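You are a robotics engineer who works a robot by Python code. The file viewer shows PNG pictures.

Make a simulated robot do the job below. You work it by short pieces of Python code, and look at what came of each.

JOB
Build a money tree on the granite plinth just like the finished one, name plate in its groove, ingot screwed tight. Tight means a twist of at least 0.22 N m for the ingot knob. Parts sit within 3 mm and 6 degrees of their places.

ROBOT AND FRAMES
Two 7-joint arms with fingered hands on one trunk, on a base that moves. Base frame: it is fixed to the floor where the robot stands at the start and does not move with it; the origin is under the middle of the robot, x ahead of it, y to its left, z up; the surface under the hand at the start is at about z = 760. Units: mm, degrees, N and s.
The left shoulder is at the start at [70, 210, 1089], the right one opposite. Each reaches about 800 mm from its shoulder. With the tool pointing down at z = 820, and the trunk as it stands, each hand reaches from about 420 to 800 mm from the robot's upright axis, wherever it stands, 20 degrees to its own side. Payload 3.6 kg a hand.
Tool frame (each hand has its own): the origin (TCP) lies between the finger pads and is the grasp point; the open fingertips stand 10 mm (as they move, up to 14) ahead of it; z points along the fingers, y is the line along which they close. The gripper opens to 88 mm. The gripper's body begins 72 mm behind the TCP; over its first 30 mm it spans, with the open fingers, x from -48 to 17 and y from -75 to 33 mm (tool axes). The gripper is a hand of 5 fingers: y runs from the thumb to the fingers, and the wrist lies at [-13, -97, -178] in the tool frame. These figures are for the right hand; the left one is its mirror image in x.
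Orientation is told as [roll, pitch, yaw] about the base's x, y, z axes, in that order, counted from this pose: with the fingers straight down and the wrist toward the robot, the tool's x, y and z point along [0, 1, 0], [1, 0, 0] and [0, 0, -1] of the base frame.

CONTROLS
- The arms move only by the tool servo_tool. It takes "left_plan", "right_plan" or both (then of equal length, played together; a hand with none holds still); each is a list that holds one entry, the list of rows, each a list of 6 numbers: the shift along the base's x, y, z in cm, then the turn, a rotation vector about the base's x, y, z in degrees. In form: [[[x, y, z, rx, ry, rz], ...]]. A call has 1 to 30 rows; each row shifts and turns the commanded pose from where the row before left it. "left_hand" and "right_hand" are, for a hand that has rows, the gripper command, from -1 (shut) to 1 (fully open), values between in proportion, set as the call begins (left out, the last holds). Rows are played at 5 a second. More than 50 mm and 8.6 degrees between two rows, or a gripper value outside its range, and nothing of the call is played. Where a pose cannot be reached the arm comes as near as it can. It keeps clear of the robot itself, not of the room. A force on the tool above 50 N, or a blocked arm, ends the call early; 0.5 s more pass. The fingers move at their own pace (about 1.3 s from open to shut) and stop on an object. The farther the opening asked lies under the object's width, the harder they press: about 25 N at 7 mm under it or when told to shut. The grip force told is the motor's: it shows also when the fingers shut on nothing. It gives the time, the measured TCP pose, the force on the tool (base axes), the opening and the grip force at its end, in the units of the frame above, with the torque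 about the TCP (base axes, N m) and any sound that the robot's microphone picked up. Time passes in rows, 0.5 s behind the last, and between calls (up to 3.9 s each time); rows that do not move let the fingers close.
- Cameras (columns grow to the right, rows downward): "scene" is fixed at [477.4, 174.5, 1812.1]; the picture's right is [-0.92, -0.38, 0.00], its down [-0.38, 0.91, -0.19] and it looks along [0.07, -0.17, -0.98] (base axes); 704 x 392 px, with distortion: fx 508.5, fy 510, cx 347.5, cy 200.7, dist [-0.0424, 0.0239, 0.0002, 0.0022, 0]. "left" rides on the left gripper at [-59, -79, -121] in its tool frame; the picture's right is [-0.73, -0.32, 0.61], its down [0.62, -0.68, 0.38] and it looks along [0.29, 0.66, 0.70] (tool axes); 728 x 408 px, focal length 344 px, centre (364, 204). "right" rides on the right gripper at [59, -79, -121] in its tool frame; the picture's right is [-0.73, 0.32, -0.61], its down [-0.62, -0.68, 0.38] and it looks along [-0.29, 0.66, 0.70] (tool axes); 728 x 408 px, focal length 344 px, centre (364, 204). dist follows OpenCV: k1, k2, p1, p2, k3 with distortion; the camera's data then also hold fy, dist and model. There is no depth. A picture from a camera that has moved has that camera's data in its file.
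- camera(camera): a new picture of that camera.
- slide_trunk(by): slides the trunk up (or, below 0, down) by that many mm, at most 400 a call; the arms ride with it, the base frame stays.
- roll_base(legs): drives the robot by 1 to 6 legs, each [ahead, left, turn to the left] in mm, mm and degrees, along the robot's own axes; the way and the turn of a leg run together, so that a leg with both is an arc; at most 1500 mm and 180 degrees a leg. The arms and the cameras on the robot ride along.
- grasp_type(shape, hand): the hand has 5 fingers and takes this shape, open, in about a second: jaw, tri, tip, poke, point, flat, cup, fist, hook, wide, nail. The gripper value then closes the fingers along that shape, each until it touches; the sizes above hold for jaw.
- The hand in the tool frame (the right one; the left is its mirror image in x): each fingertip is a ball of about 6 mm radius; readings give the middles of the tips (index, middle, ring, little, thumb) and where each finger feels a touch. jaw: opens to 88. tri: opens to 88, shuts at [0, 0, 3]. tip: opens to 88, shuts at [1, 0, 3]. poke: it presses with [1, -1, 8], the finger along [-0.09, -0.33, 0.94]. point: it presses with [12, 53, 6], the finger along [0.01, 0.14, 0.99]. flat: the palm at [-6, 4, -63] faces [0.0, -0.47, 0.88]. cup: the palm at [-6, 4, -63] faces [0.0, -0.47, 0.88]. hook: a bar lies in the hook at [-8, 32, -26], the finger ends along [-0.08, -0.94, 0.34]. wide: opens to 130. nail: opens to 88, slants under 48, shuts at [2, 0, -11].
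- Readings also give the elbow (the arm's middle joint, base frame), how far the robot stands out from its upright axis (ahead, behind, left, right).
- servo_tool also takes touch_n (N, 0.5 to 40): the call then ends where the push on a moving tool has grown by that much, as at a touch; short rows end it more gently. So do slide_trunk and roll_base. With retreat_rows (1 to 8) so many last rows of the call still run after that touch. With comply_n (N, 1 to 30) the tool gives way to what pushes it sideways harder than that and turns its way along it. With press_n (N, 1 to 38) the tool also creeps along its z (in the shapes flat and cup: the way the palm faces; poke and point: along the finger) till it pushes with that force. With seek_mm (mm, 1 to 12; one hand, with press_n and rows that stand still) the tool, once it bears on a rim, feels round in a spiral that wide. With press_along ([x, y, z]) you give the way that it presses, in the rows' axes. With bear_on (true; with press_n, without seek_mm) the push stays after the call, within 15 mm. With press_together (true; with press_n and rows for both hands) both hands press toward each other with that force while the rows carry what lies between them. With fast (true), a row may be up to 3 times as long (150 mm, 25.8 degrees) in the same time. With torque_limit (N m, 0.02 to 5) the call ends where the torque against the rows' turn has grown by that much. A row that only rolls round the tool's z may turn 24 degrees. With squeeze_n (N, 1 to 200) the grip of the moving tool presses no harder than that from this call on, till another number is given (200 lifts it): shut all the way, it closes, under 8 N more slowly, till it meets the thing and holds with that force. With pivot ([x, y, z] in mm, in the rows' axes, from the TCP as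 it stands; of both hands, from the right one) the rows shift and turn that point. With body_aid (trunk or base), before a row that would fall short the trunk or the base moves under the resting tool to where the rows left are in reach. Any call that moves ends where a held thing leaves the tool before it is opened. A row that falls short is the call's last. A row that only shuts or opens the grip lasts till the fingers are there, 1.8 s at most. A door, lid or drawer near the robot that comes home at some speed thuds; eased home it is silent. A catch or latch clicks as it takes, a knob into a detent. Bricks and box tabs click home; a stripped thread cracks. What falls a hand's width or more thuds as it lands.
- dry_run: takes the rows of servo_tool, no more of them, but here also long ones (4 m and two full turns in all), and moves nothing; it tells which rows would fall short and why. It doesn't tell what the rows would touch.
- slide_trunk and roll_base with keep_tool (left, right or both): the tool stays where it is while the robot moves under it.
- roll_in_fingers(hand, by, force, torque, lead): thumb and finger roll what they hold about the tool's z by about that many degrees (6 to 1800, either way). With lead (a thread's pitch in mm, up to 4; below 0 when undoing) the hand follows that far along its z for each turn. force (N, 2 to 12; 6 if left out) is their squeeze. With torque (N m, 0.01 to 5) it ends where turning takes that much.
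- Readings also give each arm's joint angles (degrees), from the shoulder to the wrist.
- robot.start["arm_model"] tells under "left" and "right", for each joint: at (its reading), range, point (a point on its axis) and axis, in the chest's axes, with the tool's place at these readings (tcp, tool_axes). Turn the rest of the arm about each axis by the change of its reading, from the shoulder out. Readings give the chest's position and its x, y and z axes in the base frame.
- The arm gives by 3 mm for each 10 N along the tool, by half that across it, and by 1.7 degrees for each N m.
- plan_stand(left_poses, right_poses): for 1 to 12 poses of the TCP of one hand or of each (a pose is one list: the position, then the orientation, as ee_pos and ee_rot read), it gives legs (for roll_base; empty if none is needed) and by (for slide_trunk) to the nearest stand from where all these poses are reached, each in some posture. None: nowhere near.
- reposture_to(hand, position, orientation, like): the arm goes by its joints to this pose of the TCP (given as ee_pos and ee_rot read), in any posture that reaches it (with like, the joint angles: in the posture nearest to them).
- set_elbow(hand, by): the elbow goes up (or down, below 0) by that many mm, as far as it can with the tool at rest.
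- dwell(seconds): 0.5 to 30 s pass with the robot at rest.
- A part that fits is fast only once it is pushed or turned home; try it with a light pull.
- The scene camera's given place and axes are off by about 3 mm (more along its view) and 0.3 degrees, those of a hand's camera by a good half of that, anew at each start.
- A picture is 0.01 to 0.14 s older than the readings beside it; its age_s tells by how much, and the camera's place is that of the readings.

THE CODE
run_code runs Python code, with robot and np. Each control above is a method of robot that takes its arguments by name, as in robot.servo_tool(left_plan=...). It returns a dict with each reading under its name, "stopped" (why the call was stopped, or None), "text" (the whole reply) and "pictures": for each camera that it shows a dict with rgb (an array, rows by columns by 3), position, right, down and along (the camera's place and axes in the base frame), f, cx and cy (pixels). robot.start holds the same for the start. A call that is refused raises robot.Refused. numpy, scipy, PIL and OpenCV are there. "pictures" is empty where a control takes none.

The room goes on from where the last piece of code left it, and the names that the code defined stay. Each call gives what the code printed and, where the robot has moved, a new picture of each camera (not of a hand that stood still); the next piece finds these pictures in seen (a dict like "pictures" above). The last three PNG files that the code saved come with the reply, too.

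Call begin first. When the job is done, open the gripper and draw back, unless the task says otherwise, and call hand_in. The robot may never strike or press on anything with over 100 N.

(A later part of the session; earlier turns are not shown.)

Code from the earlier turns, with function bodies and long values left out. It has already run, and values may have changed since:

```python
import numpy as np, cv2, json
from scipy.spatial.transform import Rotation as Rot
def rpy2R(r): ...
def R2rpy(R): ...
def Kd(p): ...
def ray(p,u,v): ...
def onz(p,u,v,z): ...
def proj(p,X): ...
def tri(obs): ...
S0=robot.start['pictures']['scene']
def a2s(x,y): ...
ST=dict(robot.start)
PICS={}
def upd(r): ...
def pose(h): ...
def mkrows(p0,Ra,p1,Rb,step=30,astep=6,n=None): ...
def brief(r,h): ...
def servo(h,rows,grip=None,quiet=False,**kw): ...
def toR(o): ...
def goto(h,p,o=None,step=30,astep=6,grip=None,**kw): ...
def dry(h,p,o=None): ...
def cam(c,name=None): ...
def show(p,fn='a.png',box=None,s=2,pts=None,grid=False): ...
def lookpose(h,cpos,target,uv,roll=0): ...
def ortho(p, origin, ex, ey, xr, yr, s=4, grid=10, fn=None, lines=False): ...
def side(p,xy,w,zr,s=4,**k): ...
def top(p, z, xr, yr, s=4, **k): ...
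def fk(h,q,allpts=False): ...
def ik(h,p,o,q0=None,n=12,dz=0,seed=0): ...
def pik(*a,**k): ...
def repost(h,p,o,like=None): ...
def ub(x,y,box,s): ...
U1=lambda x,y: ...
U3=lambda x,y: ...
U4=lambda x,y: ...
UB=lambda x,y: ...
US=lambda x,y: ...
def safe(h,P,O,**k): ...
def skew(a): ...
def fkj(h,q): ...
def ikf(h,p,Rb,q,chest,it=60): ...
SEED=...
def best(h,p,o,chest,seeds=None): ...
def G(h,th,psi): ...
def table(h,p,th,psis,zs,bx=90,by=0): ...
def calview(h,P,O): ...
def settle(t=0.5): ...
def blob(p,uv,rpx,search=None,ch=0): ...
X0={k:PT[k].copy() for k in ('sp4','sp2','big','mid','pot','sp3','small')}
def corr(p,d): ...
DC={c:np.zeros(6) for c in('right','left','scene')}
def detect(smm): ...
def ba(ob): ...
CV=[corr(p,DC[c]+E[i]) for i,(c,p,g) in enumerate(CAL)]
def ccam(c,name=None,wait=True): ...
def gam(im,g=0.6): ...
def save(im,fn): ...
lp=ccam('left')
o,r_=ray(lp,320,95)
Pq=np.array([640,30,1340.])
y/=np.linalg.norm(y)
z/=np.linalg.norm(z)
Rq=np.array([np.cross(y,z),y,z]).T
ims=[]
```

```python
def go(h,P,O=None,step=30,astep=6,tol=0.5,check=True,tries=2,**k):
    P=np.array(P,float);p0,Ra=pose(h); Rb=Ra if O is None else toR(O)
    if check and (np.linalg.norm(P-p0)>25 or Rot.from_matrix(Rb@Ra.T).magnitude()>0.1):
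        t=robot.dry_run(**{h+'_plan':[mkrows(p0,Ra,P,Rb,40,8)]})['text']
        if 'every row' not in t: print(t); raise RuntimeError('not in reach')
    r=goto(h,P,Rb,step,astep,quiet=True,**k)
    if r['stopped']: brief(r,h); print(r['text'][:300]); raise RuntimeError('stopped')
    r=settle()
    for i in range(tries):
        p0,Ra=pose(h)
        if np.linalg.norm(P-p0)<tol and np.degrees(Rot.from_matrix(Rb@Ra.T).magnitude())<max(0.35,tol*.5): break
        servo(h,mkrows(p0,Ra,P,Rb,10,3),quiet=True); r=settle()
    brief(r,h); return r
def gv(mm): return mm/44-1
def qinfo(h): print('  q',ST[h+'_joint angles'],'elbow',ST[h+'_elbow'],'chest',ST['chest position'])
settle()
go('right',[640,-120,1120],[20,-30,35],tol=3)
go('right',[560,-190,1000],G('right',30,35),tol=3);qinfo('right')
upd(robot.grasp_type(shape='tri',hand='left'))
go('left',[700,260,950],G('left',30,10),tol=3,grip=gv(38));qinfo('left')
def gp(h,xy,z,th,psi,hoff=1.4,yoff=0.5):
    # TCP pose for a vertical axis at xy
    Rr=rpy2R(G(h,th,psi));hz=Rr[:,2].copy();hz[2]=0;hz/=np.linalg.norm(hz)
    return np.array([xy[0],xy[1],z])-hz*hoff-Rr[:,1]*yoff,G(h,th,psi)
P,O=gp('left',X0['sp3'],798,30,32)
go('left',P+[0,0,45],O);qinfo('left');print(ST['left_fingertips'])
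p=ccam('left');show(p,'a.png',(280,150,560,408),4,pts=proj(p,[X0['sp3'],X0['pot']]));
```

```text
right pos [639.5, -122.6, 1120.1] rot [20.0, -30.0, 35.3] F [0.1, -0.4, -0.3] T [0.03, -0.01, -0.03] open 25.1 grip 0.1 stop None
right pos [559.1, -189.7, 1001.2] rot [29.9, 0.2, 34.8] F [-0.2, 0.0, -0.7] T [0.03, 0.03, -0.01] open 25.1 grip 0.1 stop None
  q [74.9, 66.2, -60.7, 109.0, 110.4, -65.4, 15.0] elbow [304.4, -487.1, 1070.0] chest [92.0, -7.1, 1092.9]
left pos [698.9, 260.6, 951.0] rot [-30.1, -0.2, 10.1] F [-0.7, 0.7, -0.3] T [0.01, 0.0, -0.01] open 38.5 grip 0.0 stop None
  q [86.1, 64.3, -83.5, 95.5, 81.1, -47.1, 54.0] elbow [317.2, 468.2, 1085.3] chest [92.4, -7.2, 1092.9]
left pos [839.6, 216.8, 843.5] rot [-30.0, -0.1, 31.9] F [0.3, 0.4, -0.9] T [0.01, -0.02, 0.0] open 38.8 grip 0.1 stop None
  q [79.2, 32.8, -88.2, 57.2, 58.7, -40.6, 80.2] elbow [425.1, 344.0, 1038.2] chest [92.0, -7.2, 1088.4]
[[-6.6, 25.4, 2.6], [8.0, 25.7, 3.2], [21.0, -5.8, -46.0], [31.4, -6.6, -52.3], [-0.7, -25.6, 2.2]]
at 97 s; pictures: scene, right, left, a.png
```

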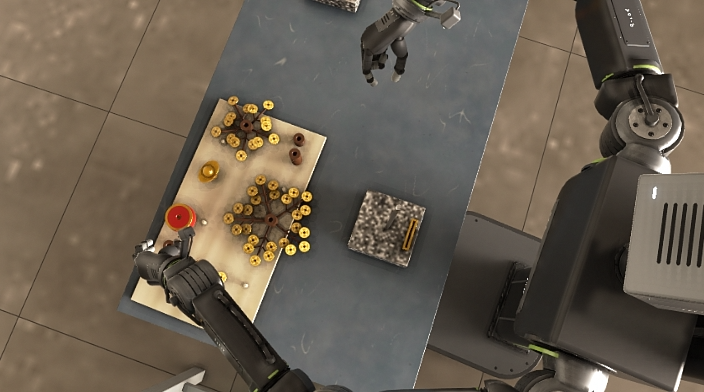

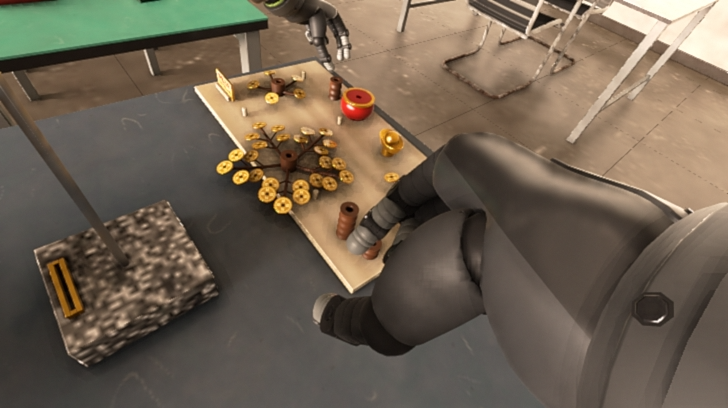

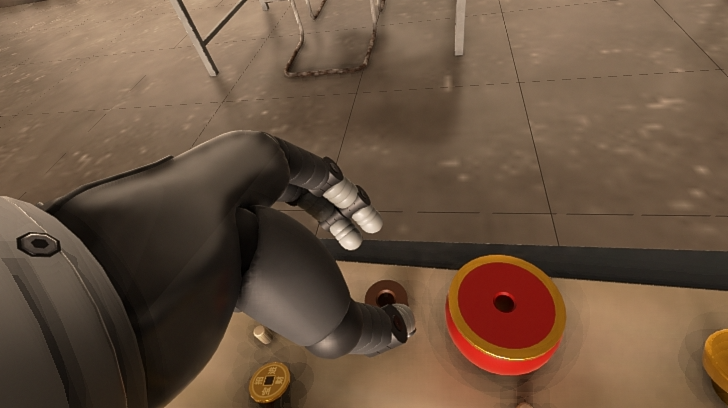

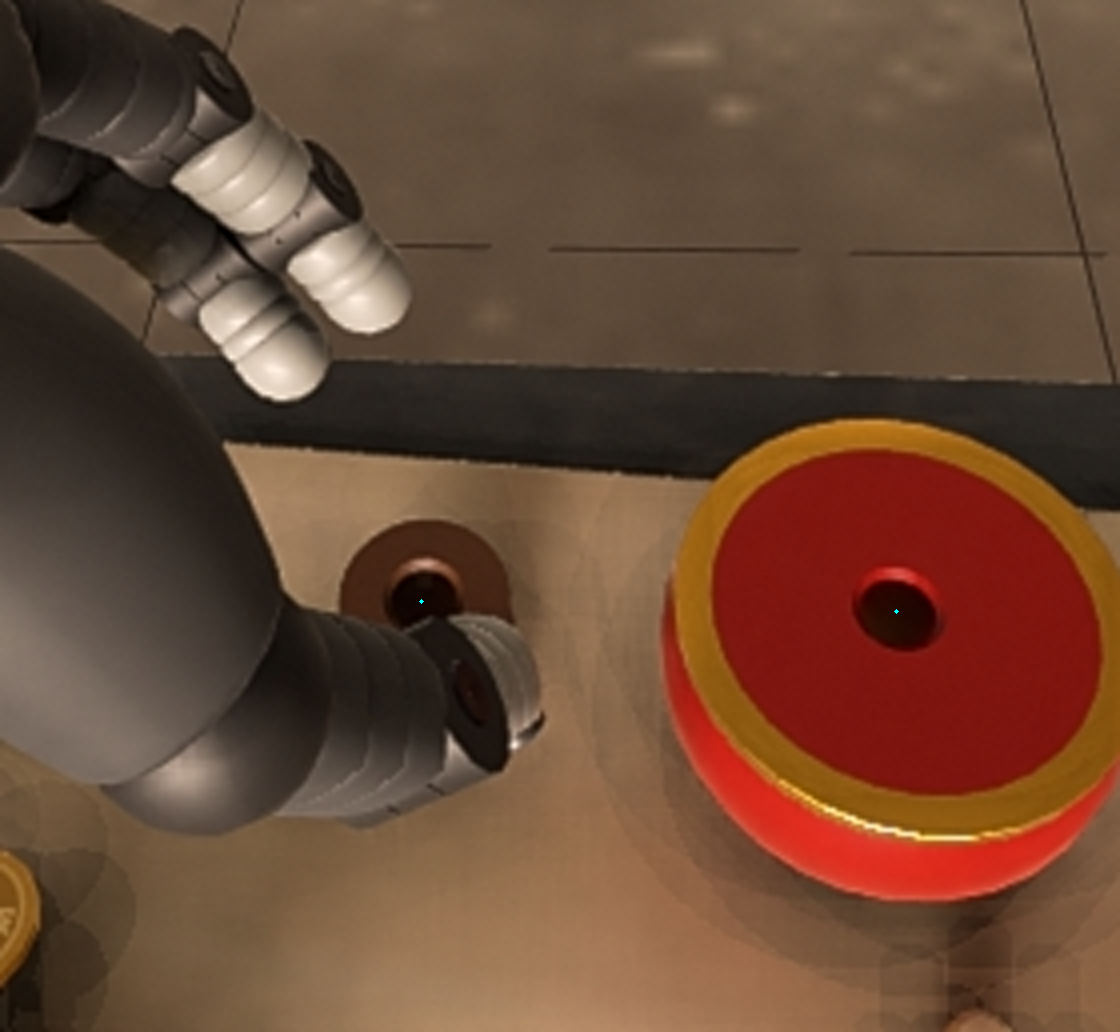

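```python
def meanF(h,t=2.0):
    r=settle(t); return np.array(r[h+'_wrist_force']),np.array(r[h+'_wrist_torque'])
def touches(h):
    for l in ST['text'].split('\n'):
        if h in l and ('touch' in l or 'feel' in l): print(l)
        if 'sound' in l or 'heard' in l: print(l)
def shut(h,n=15,g=-1,rows=3):
    r=servo(h,[[0]*6]*rows,grip=g,squeeze_n=n,quiet=True); r=servo(h,[[0]*6]*5,quiet=True); brief(r,h); print('  tips',r[h+'_fingertips']); touches(h); return r
go('left',P+[0,0,15],O,step=8)
go('left',P,O,step=4,touch_n=4)
print(meanF('left'))
r=shut('left',12); print(r['text'])
print(meanF('left'))
p=ccam('left');show(p,'a.png',(280,150,560,408),4,pts=proj(p,[X0['sp3'],X0['pot']]));
```

```text
left pos [840.3, 217.5, 812.9] rot [-30.3, 0.1, 31.9] F [0.2, 0.0, 0.7] T [-0.01, -0.01, 0.0] open 38.8 grip 0.0 stop None
left pos [840.1, 218.3, 798.1] rot [-30.3, 0.1, 31.9] F [0.8, 0.1, 0.1] T [0.03, -0.02, 0.01] open 38.8 grip 0.1 stop None
(array([-0.1,  0. ,  0.7]), array([0.03, 0.04, 0.01]))
left pos [840.2, 218.3, 798.3] rot [-30.3, 0.1, 31.9] F [0.1, -0.2, -0.6] T [0.01, 0.0, 0.02] open 15.5 grip 11.9 stop None
  tips [[-7.4, 13.4, 2.5], [7.6, 11.3, 2.6], [21.2, -5.0, -54.9], [31.0, -3.7, -58.4], [0.7, -15.1, 2.1]]
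left_touch: [[-7.8, 8.9, 2.5], [3.1, 7.8, 6.5], -, -, [-0.3, -10.3, 1.8]]
clock: 107.6
left_ee_pos: [840.2, 218.3, 798.3]
left_ee_rot: [-30.3, 0.1, 31.9]
left_wrist_force: [0.1, -0.2, -0.6]
left_mean force: [0.05, -0.25, 0.33]
left_wrist_torque: [0.01, 0.0, 0.02]
left_opening: 15.5
left_finger_force: 11.9
left_shape: tri
left_fingertips: [[-7.4, 13.4, 2.5], [7.6, 11.3, 2.6], [21.2, -5.0, -54.9], [31.0, -3.7, -58.4], [0.7, -15.1, 2.1]]
left_touch: [[-7.8, 8.9, 2.5], [3.1, 7.8, 6.5], -, -, [-0.3, -10.3, 1.8]]
left_joint angles: [75.3, 30.6, -89.7, 52.4, 57.9, -34.9, 80.7]
left_elbow: [430.2, 335.2, 1016.1]
right_ee_pos: [559.2, -190.2, 1001.2]
right_ee_rot: [30.1, 0.2, 34.8]
right_wrist_force: [0.8, -0.4, 0.6]
right_mean force: [0.21, 0.22, 0.16]
right_wrist_torque: [0.0, -0.01, 0.04]
right_opening: 25.1
right_finger_force: 0.0
right_shape: tip
right_fingertips: [[0.0, 18.2, 2.6], [-7.0, -2.8, -38.8], [-21.5, -6.4, -46.2], [-29.8, -6.0, -52.1], [-0.4, -18.8, 2.6]]
right_joint angles: [75.3, 66.2, -60.5, 109.1, 110.6, -65.7, 15.3]
right_elbow: [303.8, -487.6, 1064.5]
left joints allow a turn about the tool's z of: [20.0, -40.0]
trunk travel left (down, up): [-625.0, 315.0]
robot x, y, heading: [87.9, -7.1, -0.1]
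stands out: [783.0, 267.0, 402.0, 554.0]
chest position: [91.9, -7.2, 1088.5]
chest axes: [[1.0, 0.0001, -0.0032], [-0.0001, 1.0, 0.0004], [0.0032, -0.0004, 1.0]]
(array([-0.4,  0.2, -0.3]), array([ 0.03, -0.01,  0.02]))
at 110 s; pictures: scene, left, a.png
```

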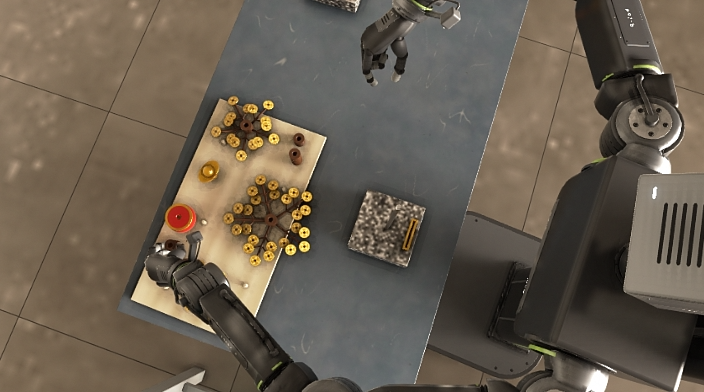

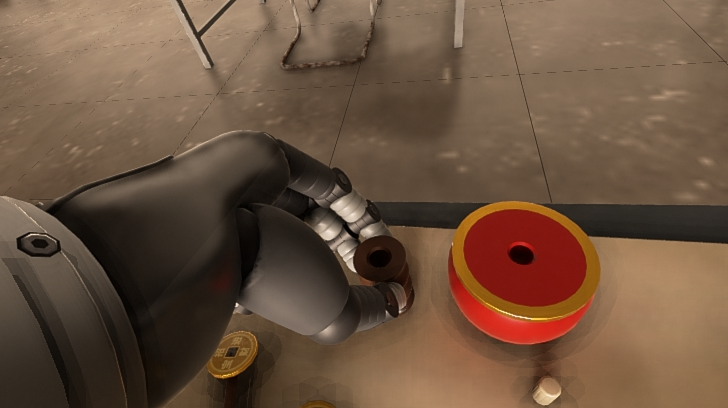

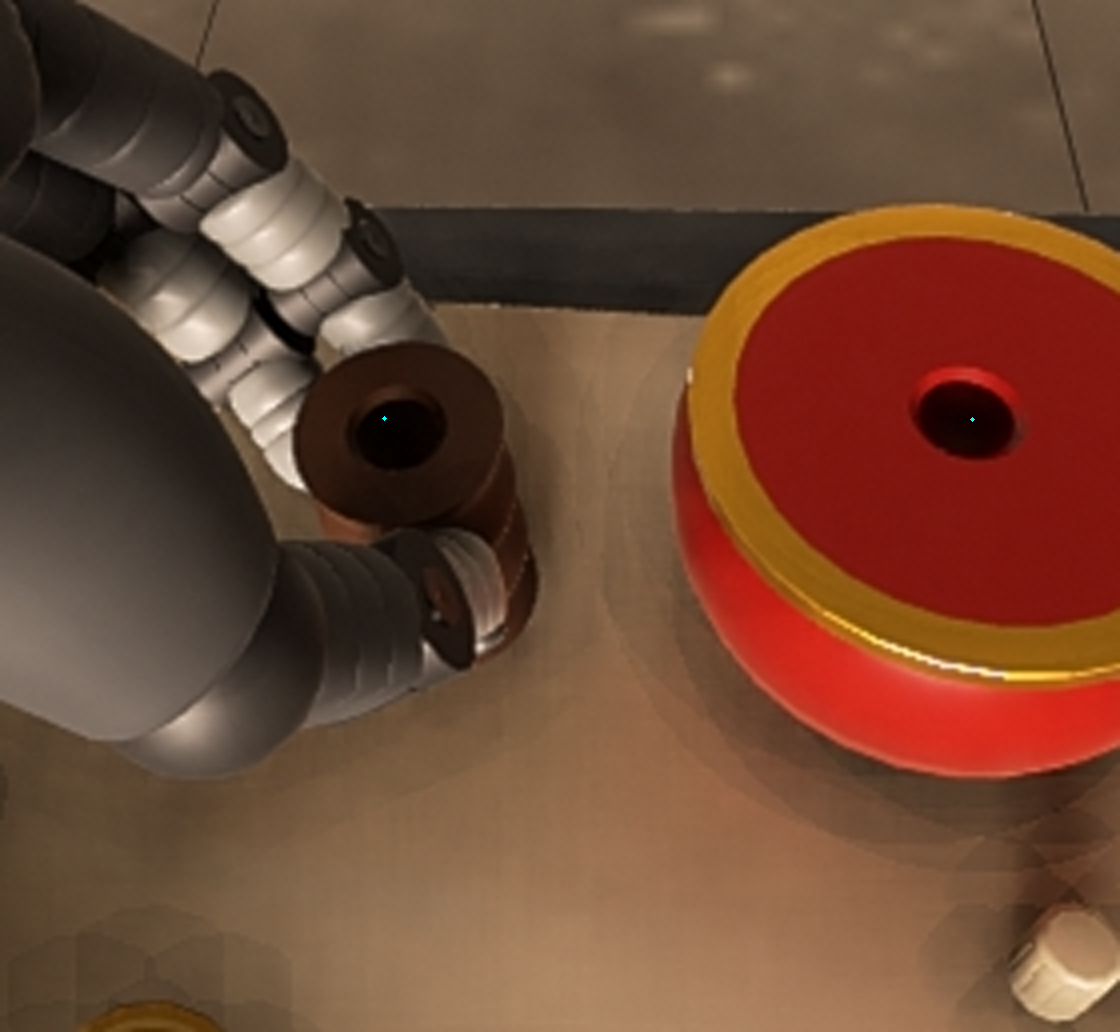

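```python
def meanF(h,t=2.0):
    r=settle(t); return np.array(r.get(h+'_mean force',r[h+'_wrist_force']))
def rel(h,d,step=5,grip=None,quiet=False,**k):
    d=np.array(d,float);n=max(1,int(np.ceil(np.linalg.norm(d)/step)));rows=[[float(a) for a in d/n/10]+[0,0,0]]*n
    for i in range(0,n,30):
        r=servo(h,rows[i:i+30],grip,quiet=quiet,**k)
        if r['stopped']: break
    return r
rel('left',[0,0,25],4); print(meanF('left')); print(ST['text'][:400])
rel('left',[0,0,55],12); settle()
go('left',[590,200,880],G('left',30,-10),tol=2,step=20); touches('left')
go('right',[580,-60,900],[20,-35,60],tol=3);qinfo('right')
p=ccam('right');pl=ccam('left');p0,Ra=pose('left')
save(np.hstack([gam(side(p,p0[:2],30,(830,920),8)),gam(top(pl,p0[2]+8,(p0[0]-45,p0[0]+45),(p0[1]-45,p0[1]+45),8))]),'a.png')
```

```text
left pos [839.4, 216.5, 823.0] rot [-29.7, 0.0, 31.9] F [-1.4, 0.2, 0.1] T [0.04, 0.01, 0.01] open 15.9 grip 11.9 stop None
[-0.02  0.04 -0.21]
clock: 113.9
left_ee_pos: [839.4, 216.7, 822.8]
left_ee_rot: [-29.7, 0.0, 31.9]
left_wrist_force: [-0.2, 0.4, 0.3]
left_mean force: [-0.02, 0.04, -0.21]
left_wrist_torque: [0.03, -0.01, -0.03]
left_opening: 15.8
left_finger_force: 12.4
left_shape: tri
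left_fingertips: [[-7.0, 11.6, 3.0], [7.6, 11.3, 2.6], [21.1, -3.0, -54.9], [31.0, -3.7, -58.4], [-0.2, -14.8, 1.5]]
left_touch: [[-6.4, 9.1, 3.2], 
left pos [837.7, 219.4, 877.7] rot [-29.7, 0.1, 31.9] F [-0.3, 0.3, 0.3] T [-0.02, -0.01, -0.02] open 15.8 grip 11.7 stop None
left pos [590.9, 200.3, 880.7] rot [-30.3, 0.0, -10.0] F [1.1, 0.2, -0.9] T [0.01, 0.03, -0.02] open 16.2 grip 12.1 stop None
left_touch: [[-6.0, 9.0, 2.3], [3.9, 7.8, 6.7], -, -, [0.0, -11.5, 2.4]]
right pos [579.3, -60.2, 900.0] rot [19.7, -34.9, 60.2] F [0.7, -0.3, -0.1] T [0.02, 0.03, -0.01] open 25.1 grip 0.1 stop None
  q [48.3, 49.8, -56.4, 104.6, 119.7, -37.2, -40.8] elbow [332.3, -438.4, 965.0] chest [91.9, -6.7, 1094.4]
at 123 s; pictures: scene, right, left, a.png
```

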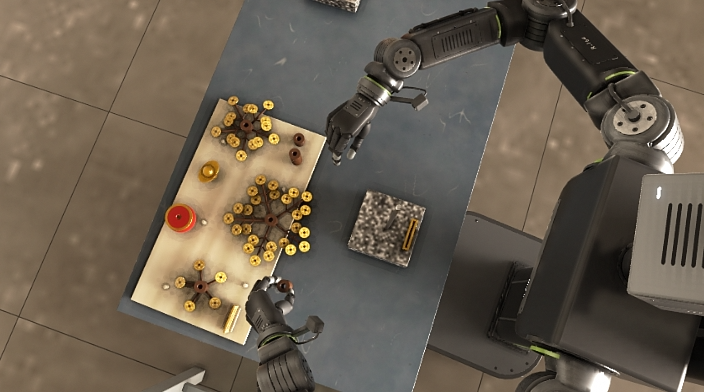

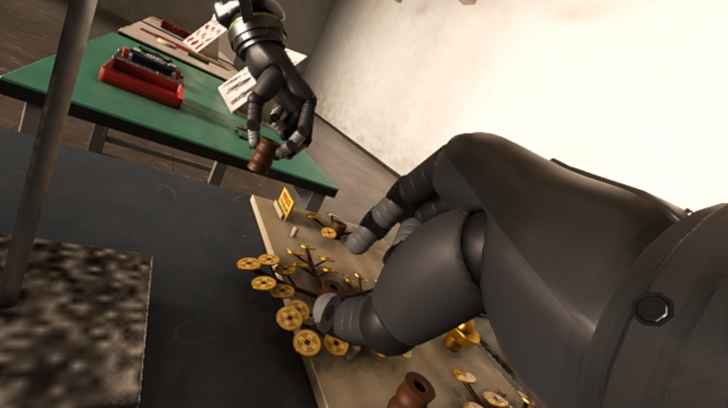

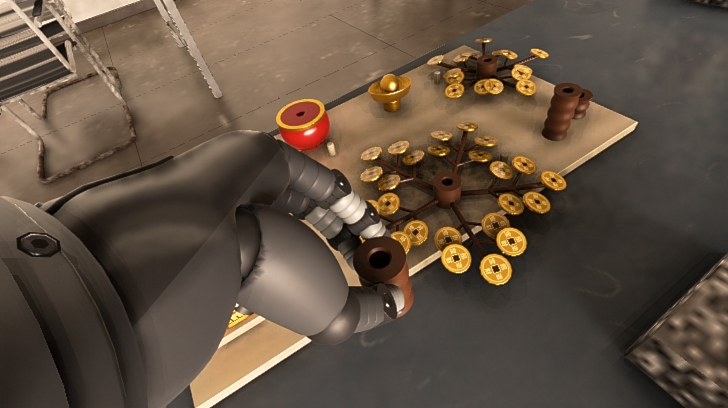

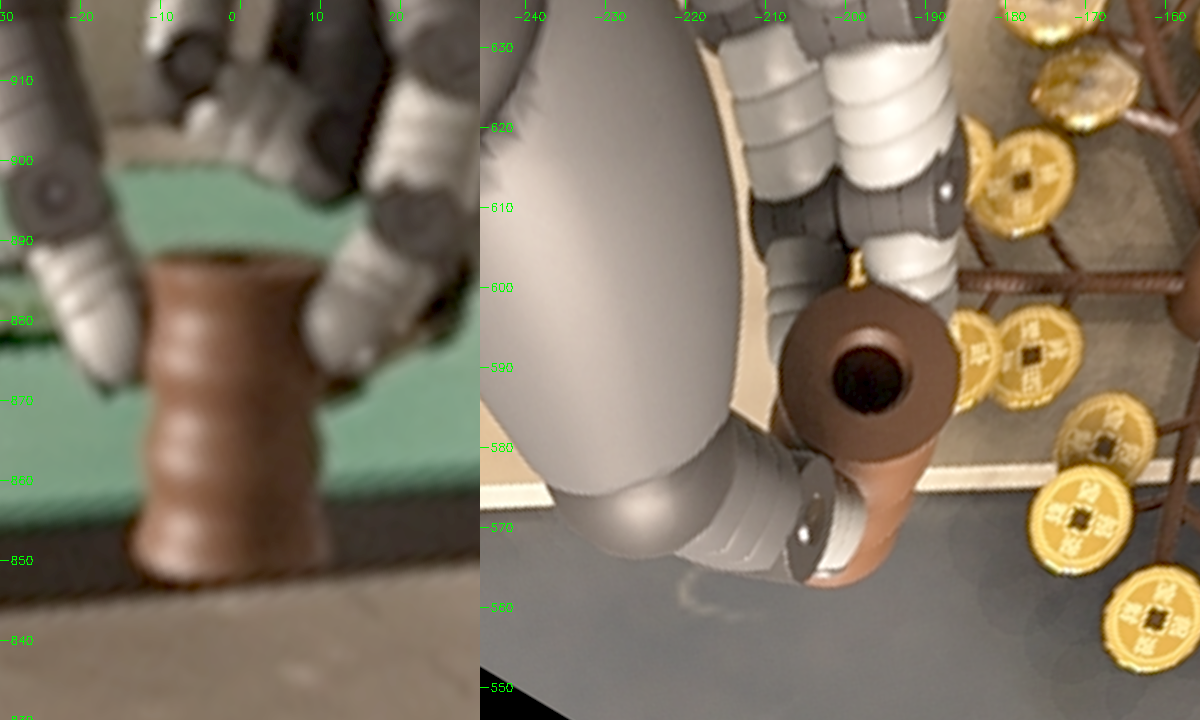

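```python
def circ(c,ax,r,n=72):
    ax=np.array(ax,float);ax/=np.linalg.norm(ax);a=np.cross(ax,[0,1,0.]);a/=np.linalg.norm(a);b=np.cross(ax,a);t=np.linspace(0,2*np.pi,n,endpoint=False)
    return np.array(c)+r*(np.cos(t)[:,None]*a+np.sin(t)[:,None]*b)
def overlay(p,curves,centre,half=40,s=8,g=0.6):
    uv=proj(p,centre);x0=int(uv[0]-half);y0=int(uv[1]-half)
    A=np.array([[s,0,(-x0+.5)*s-.5],[0,s,(-y0+.5)*s-.5]],float)
    o=gam(cv2.warpAffine(np.ascontiguousarray(p['rgb']),A,(2*half*s,2*half*s),flags=cv2.INTER_CUBIC),g)
    for c in curves:
        for u,v in np.atleast_2d(proj(p,c)): cv2.circle(o,(int(round((u-x0+.5)*s-.5)),int(round((v-y0+.5)*s-.5))),1,(0,255,255),-1)
    return o
def cyl(topc,ax,L,r=11,r2=None):
    ax=np.array(ax,float);ax/=np.linalg.norm(ax);return [circ(topc,ax,r,48),circ(np.array(topc)-ax*L,ax,r2 or r,48),circ(topc,ax,5.5,24)]
tc=np.array([589.2,197.3,888.7]);cv_=cyl(tc,[0,0,1],37.5)
save(np.hstack([overlay(pl,cv_,tc-[0,0,18],48,7),overlay(p,cv_,tc-[0,0,18],28,12)]),'a.png')
```

```text
at 123 s; pictures: a.png
```

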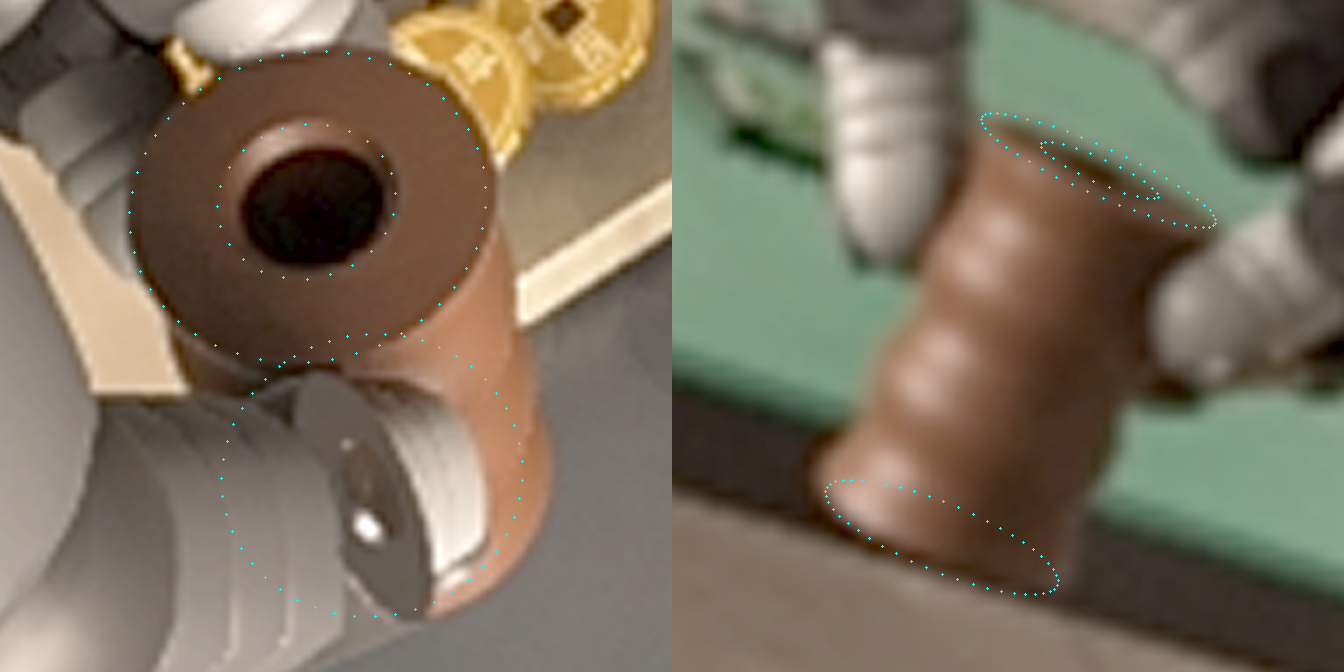

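```python
go('left',[570,240,805],G('left',30,-10),tol=1,step=15)
r=rel('left',[0,0,-22],1.0,touch_n=1.8); print(meanF('left'),ST['left_ee_pos'])
```

```text
left pos [579.2, 218.3, 844.0] rot [-30.3, 0.0, -10.1] F [0.3, 0.1, -0.4] T [-0.01, -0.01, 0.0] open 0.0 grip 0.0 stop stopped in row 5 (left hand): the held thing left the tool; the commanded pose is now the measured one
clock: 124.6
left_ee_pos: [579.2, 218.3, 844.0]
left_ee_rot: [-30.3, 0.0, -10.1]
left_wrist_force: [0.3, 0.1, -0.4]
left_wrist_torque: [-0.01, -0.01, 0.0]
left_opening: 0.0
left_finger_force: 0.0
left_shape: tri
left_fingertips: [[-7.4, 5.1, 4.2], [6.5, 3.8, 4.8], [21.1, -6.2, -46.1], [30.5, -7.2, -
Traceback (most recent call last):
  File "code34", line 2, in <module>
    go('left',[570,240,805],G('left',30,-10),tol=1,step=15)
    ~~^^^^^^^^^^^^^^^^^^^^^^^^^^^^^^^^^^^^^^^^^^^^^^^^^^^^^
  File "code30", line 8, in go
    if r['stopped']: brief(r,h); print(r['text'][:300]); raise RuntimeError('stopped')
                                                         ^^^^^^^^^^^^^^^^^^^^^^^^^^^^^
RuntimeError: stopped
at 125 s; pictures: scene, left
```

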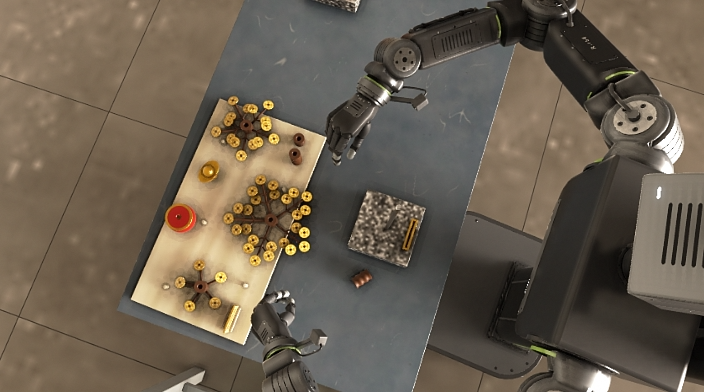

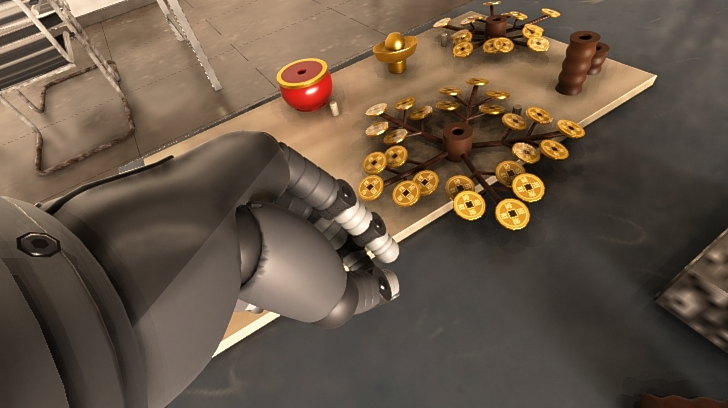

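```python
print(ST['text'])
s1=ccam('scene',wait=False);settle(1.0);s2=ccam('scene',wait=False)
save(np.hstack([top(s,771,(380,600),(40,260),3) for s in (s1,s2)]),'a.png')
```

```text
clock: 124.6
left_ee_pos: [579.2, 218.3, 844.0]
left_ee_rot: [-30.3, 0.0, -10.1]
left_wrist_force: [0.3, 0.1, -0.4]
left_wrist_torque: [-0.01, -0.01, 0.0]
left_opening: 0.0
left_finger_force: 0.0
left_shape: tri
left_fingertips: [[-7.4, 5.1, 4.2], [6.5, 3.8, 4.8], [21.1, -6.2, -46.1], [30.5, -7.2, -51.9], [0.0, -8.3, 2.2]]
left_joint angles: [72.4, 74.9, -89.0, 113.0, 85.9, -30.9, 35.3]
left_elbow: [262.5, 492.6, 1059.2]
right_ee_pos: [579.3, -60.5, 900.0]
right_ee_rot: [19.7, -34.9, 60.2]
right_wrist_force: [0.5, -0.3, -0.7]
right_wrist_torque: [0.01, 0.0, -0.01]
right_opening: 25.1
right_finger_force: 0.1
right_shape: tip
right_fingertips: [[0.0, 18.2, 2.6], [-7.0, -2.8, -38.8], [-21.5, -6.4, -46.2], [-29.8, -6.0, -52.1], [-0.4, -18.8, 2.6]]
right_joint angles: [48.3, 49.8, -56.4, 104.6, 119.7, -37.2, -40.8]
right_elbow: [332.3, -438.4, 965.0]
left joints allow a turn about the tool's z of: [0.0, -140.0]
trunk travel left (down, up): [-630.0, 310.0]
robot x, y, heading: [87.9, -7.1, -0.1]
stands out: [548.0, 267.0, 565.0, 506.0]
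chest position: [91.8, -7.0, 1094.4]
chest axes: [[1.0, 0.0001, -0.0025], [-0.0001, 1.0, -0.0001], [0.0025, 0.0001, 1.0]]
stopped in row 5 (left hand): the held thing left the tool; the commanded pose is now the measured one
at 126 s; pictures: scene, a.png
```

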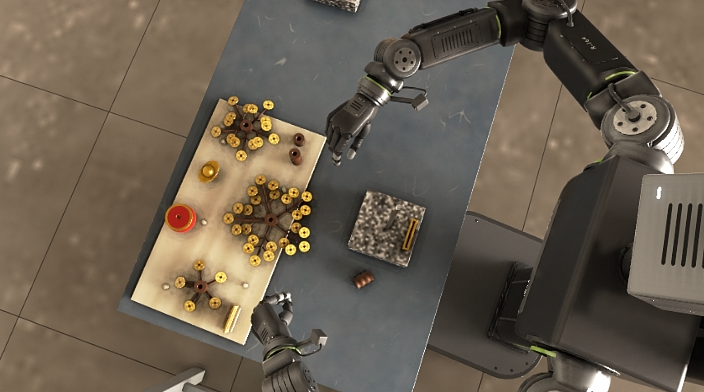

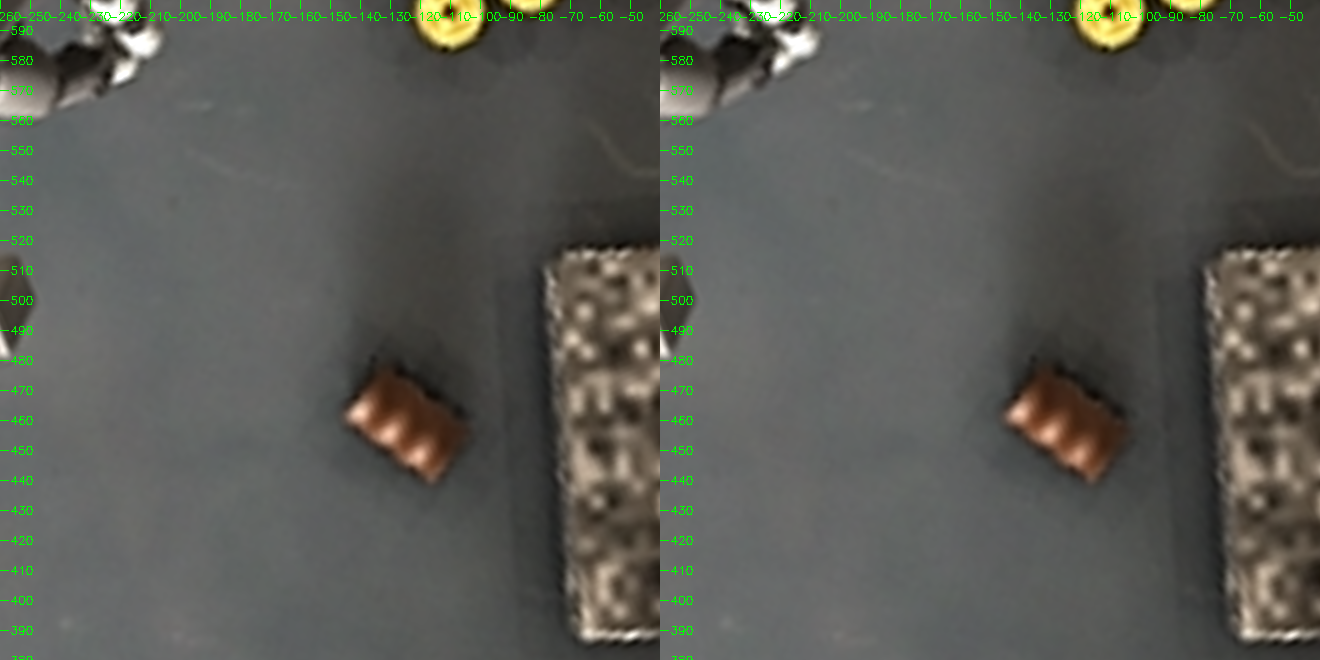

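```python
settle()
go('right',[560,-150,980],G('right',30,35),tol=3)
go('left',[540,215,880],G('left',30,-25),tol=3,grip=gv(40));qinfo('left')
pa=ccam('left')
go('left',[520,170,850],[-10,5,-5],tol=3);qinfo('left')
pb=ccam('left')
save(np.hstack([gam(top(q,771.5,(420,500),(85,165),8)) for q in (pa,pb)]),'a.png');print(pa['position'],pb['position'])
```

```text
right pos [560.6, -149.9, 981.1] rot [30.0, 0.1, 35.1] F [-0.4, -0.3, -0.3] T [0.0, -0.02, -0.03] open 25.1 grip 0.1 stop None
left pos [541.8, 216.3, 878.8] rot [-30.1, 0.0, -25.1] F [-0.2, -0.2, -0.2] T [0.0, -0.01, 0.0] open 40.1 grip 0.0 stop None
  q [73.8, 78.4, -84.4, 115.0, 107.1, -40.5, 9.3] elbow [245.9, 496.5, 1071.7] chest [91.6, -6.9, 1094.4]
left pos [521.3, 169.1, 851.0] rot [-9.8, 4.9, -4.8] F [1.2, -0.1, -0.3] T [-0.02, 0.03, 0.0] open 40.1 grip 0.0 stop None
  q [75.9, 67.2, -87.9, 134.1, 51.6, -64.7, 73.0] elbow [302.8, 474.4, 1059.8] chest [90.8, -7.2, 1094.4]
[ 471.01  257.61 1013.85] [446.69 136.42 989.05]
at 134 s; pictures: scene, right, left, a.png
```

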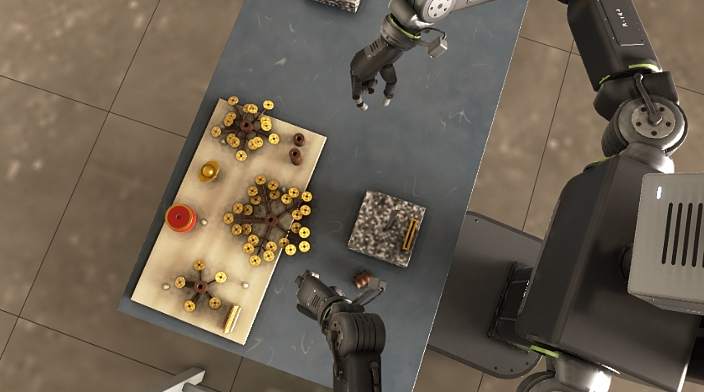

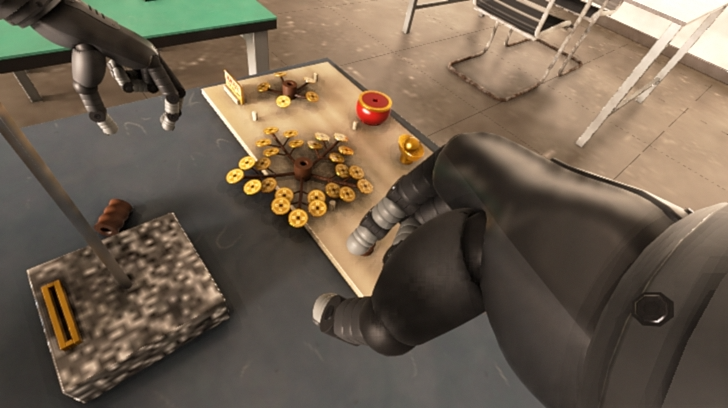

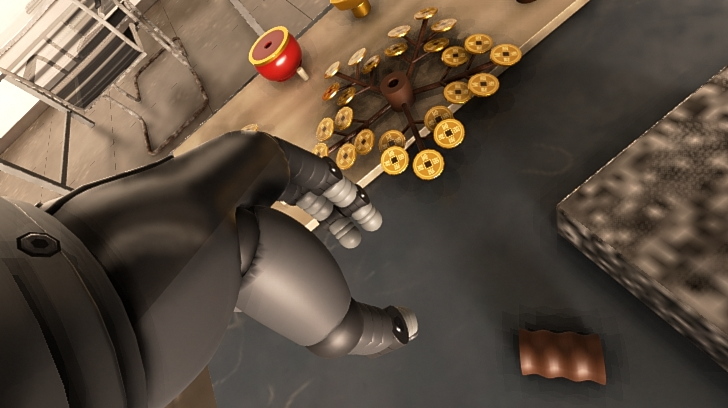

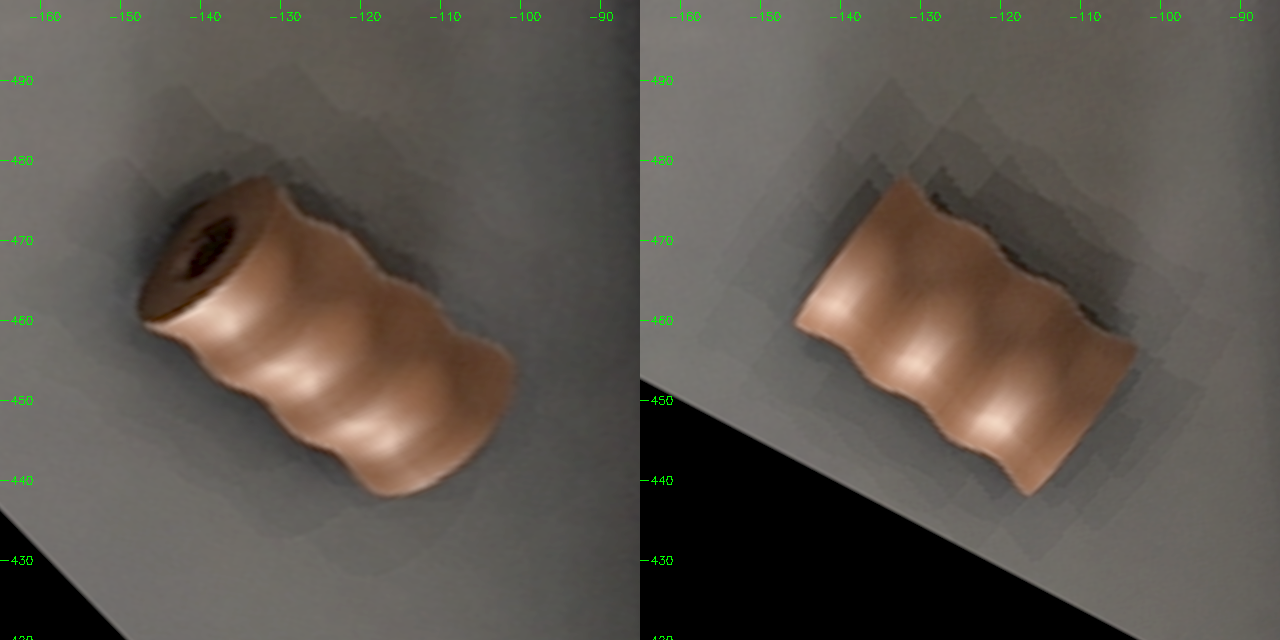

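```python
e1=np.array([480-(251.5-160)/8,160-(850-680)/8]);e2=np.array([480-(420.5-160)/8,160-(1083-680)/8]);print(e1,e2)
c3=(e1+e2)/2;ax3=(e1-e2)/np.linalg.norm(e1-e2);print(c3,ax3,np.degrees(np.arctan2(ax3[1],ax3[0])))
im=gam(ortho(pb,[*c3,771.5],[*ax3,0],[-ax3[1],ax3[0],0],(-24,24),(-16,16),20,grid=4))
# standing spacers for comparison
q=PICS['u1'];q=corr(q,DC['right']);q2=CV[2]
save(im,'a.png')
save(np.hstack([gam(side(q2,X0['sp4'][:2],20,(755,830),10)),gam(side(q2,X0['sp2'][:2],20,(755,830),10)),gam(side(CV[3],X0['sp4'][:2],20,(755,830),10))]),'b.png')
show(pa,'c.png',(500,300,640,408),8);print(proj(pa,[*c3,771]))
```

```text
[468.56 138.75] [447.44 109.62]
[458.   124.19] [0.59 0.81] 54.04580126159077
[583.08 329.61]
at 134 s; pictures: a.png, b.png, c.png
```

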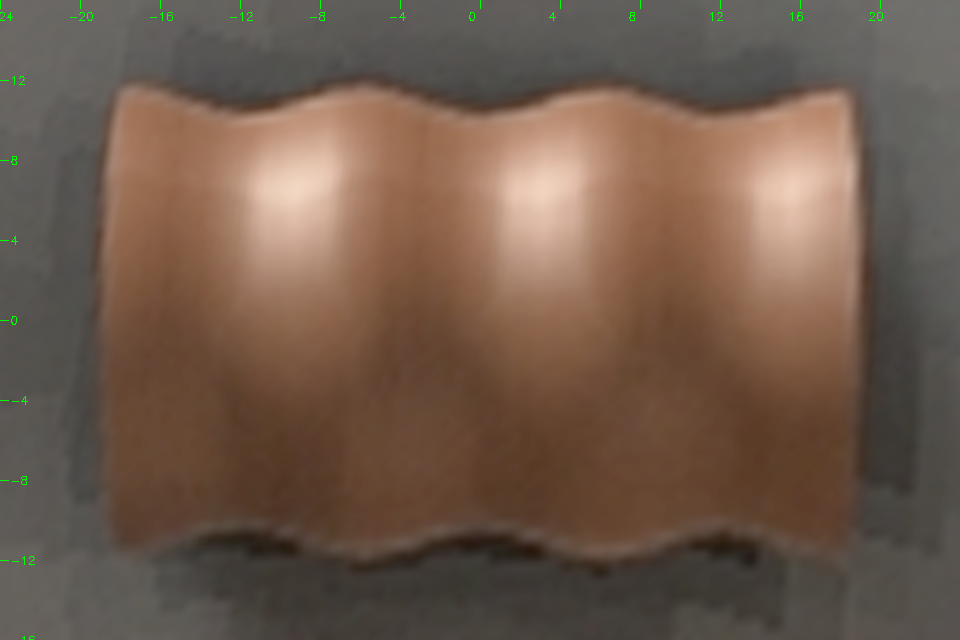

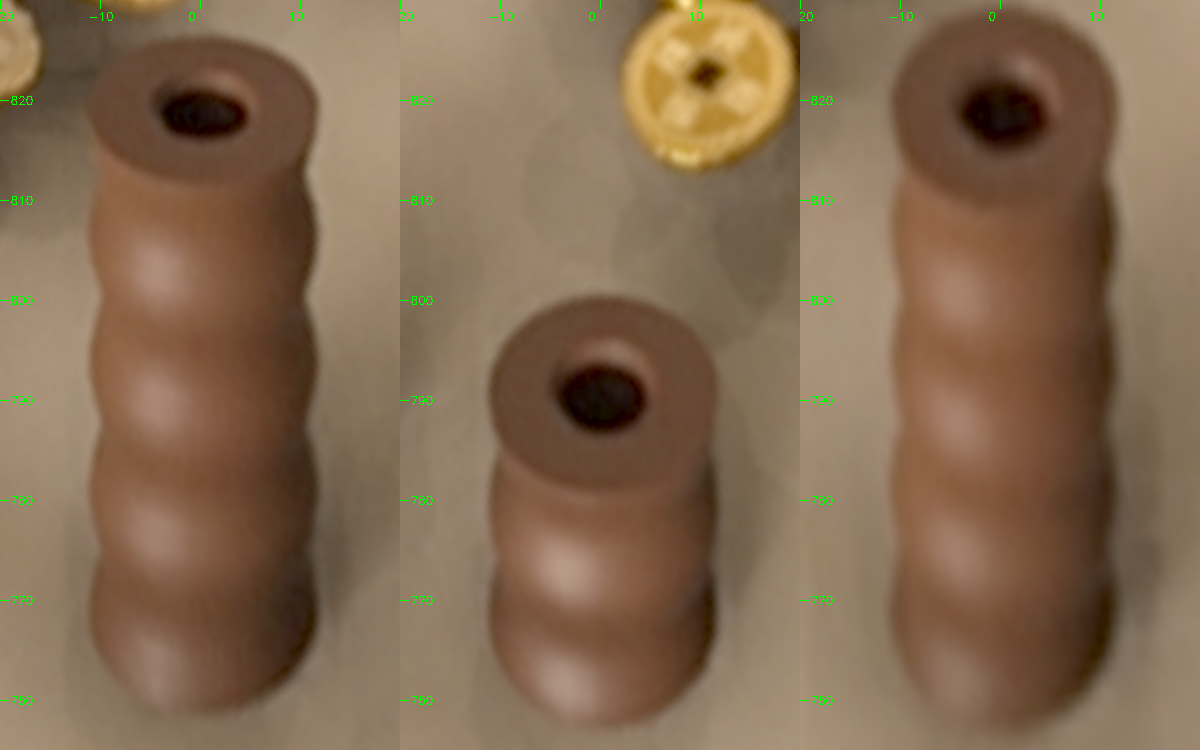

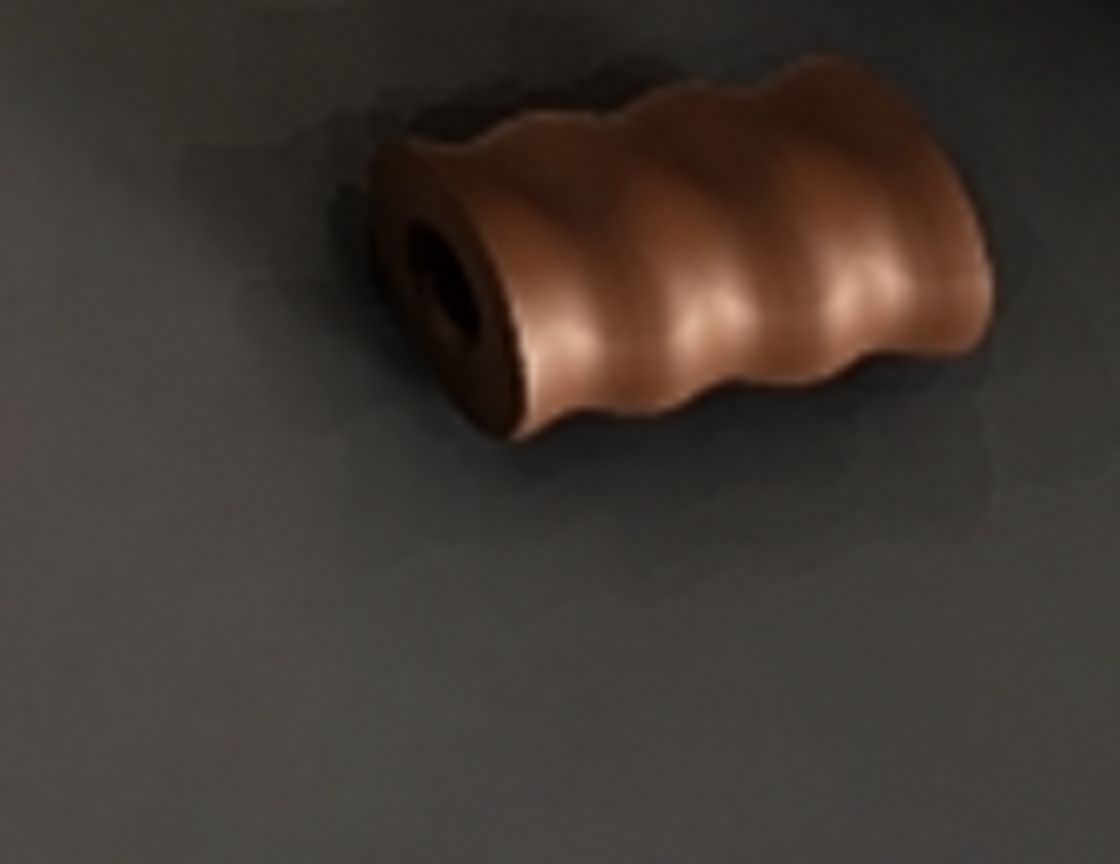

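```python
ch=np.array(ST['chest position']);q=ST['left_joint angles']
def chk(h,p,o,dzs=(0,100,200),q=None):
    out=[]
    for dz in dzs:
        r=best(h,p,o,np.array(ST['chest position'])+[0,0,dz],[q or ST[h+'_joint angles']]); out.append('dz%d: --'%dz if r is None else 'dz%d: m%.0f %s ez%.0f'%(dz,r[1],r[2].round(0).astype(int),r[3][3][2]))
    print(h,np.array(p),np.array(o),*out,sep='\n     ')
chk('left',[458,124,773],[0,0,-36])
for ps in (-40,-20,0): chk('left',[555,255,773],[40,0,ps]); chk('left',[555,255,790],[-50,0,ps],(100,))
```

```text
left
     [458 124 773]
     [  0   0 -36]
     dz0: m6 [ 48  63 -79 138  32 -58  47] ez988
     dz100: m21 [ 27  56 -71 123  19 -49  41] ez1026
     dz200: m40 [ 18  47 -70 104  11 -36  39] ez1081
left
     [555 255 773]
     [ 40   0 -40]
     dz0: m16 [ 36  67 -69 128   4 -61  26] ez983
     dz100: m29 [ 21  57 -63 113 -10 -52  28] ez1023
     dz200: m40 [ 16  46 -64  92 -25 -41  37] ez1075
left
     [555 255 790]
     [-50   0 -40]
     dz100: m6 [ 36  45 -49  54 125 -75 -44] ez1018
left
     [555 255 773]
     [ 40   0 -20]
     dz0: --
     dz100: m13 [  4  37 -37 111 -17 -68  17] ez941
     dz200: m25 [  7  32 -46  90 -27 -56  32] ez1029
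left
     [555 255 790]
     [-50   0 -20]
     dz100: m21 [ 13  45 -22  73 111 -60 -25] ez983
left
     [555 255 773]
     [40  0  0]
     dz0: --
     dz100: --
     dz200: m21 [  0   8 -19  83 -44 -60  22] ez989
left
     [555 255 790]
     [-50   0   0]
     dz100: m54 [ 47  68 -93  89  16  17 108] ez1097
at 134 s; pictures: none, as the robot has not moved
```

```python
r=upd(robot.slide_trunk(by=120)); settle(); brief(r,'left'); brief(r,'right')
O=[0,0,-36];Rr=rpy2R(O);P=np.array([*c3,773.0])-Rr[:,1]*0.0
go('left',[500,190,900],O,tol=3,grip=gv(36));qinfo('left')
go('left',P+[0,0,35],O,step=20);qinfo('left')
p=ccam('left');save(gam(top(p,771.5,(420,500),(85,165),8)),'a.png');print(ST['left_fingertips'])
```

```text
left pos [520.2, 168.7, 971.8] rot [-9.8, 4.9, -4.8] F [-0.1, 0.1, -0.3] T [0.03, -0.01, -0.01] open 40.1 grip 0.2 stop None
right pos [561.5, -149.2, 1100.2] rot [30.0, 0.1, 35.1] F [-0.9, 0.1, 0.2] T [0.01, 0.0, -0.01] open 25.1 grip 0.0 stop None
left pos [498.6, 191.7, 900.5] rot [-0.3, 0.2, -35.9] F [0.3, 0.6, -0.7] T [0.01, -0.03, -0.01] open 36.1 grip 0.1 stop None
  q [70.2, 72.7, -97.7, 130.1, 45.6, -41.8, 37.5] elbow [268.3, 486.9, 1168.3] chest [92.6, -6.6, 1214.2]
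left pos [457.8, 124.4, 807.1] rot [0.1, 0.0, -36.0] F [-0.5, 0.6, -0.5] T [0.01, -0.01, -0.03] open 36.1 grip 0.0 stop None
  q [52.5, 58.5, -99.0, 126.8, 14.9, -46.9, 58.8] elbow [301.3, 450.9, 1098.3] chest [92.7, -6.9, 1214.0]
[[-7.2, 24.6, 3.1], [7.0, 23.8, 3.0], [21.1, -5.9, -45.3], [30.8, -7.1, -50.6], [-0.4, -24.0, 2.4]]
at 143 s; pictures: scene, right, left, a.png
```

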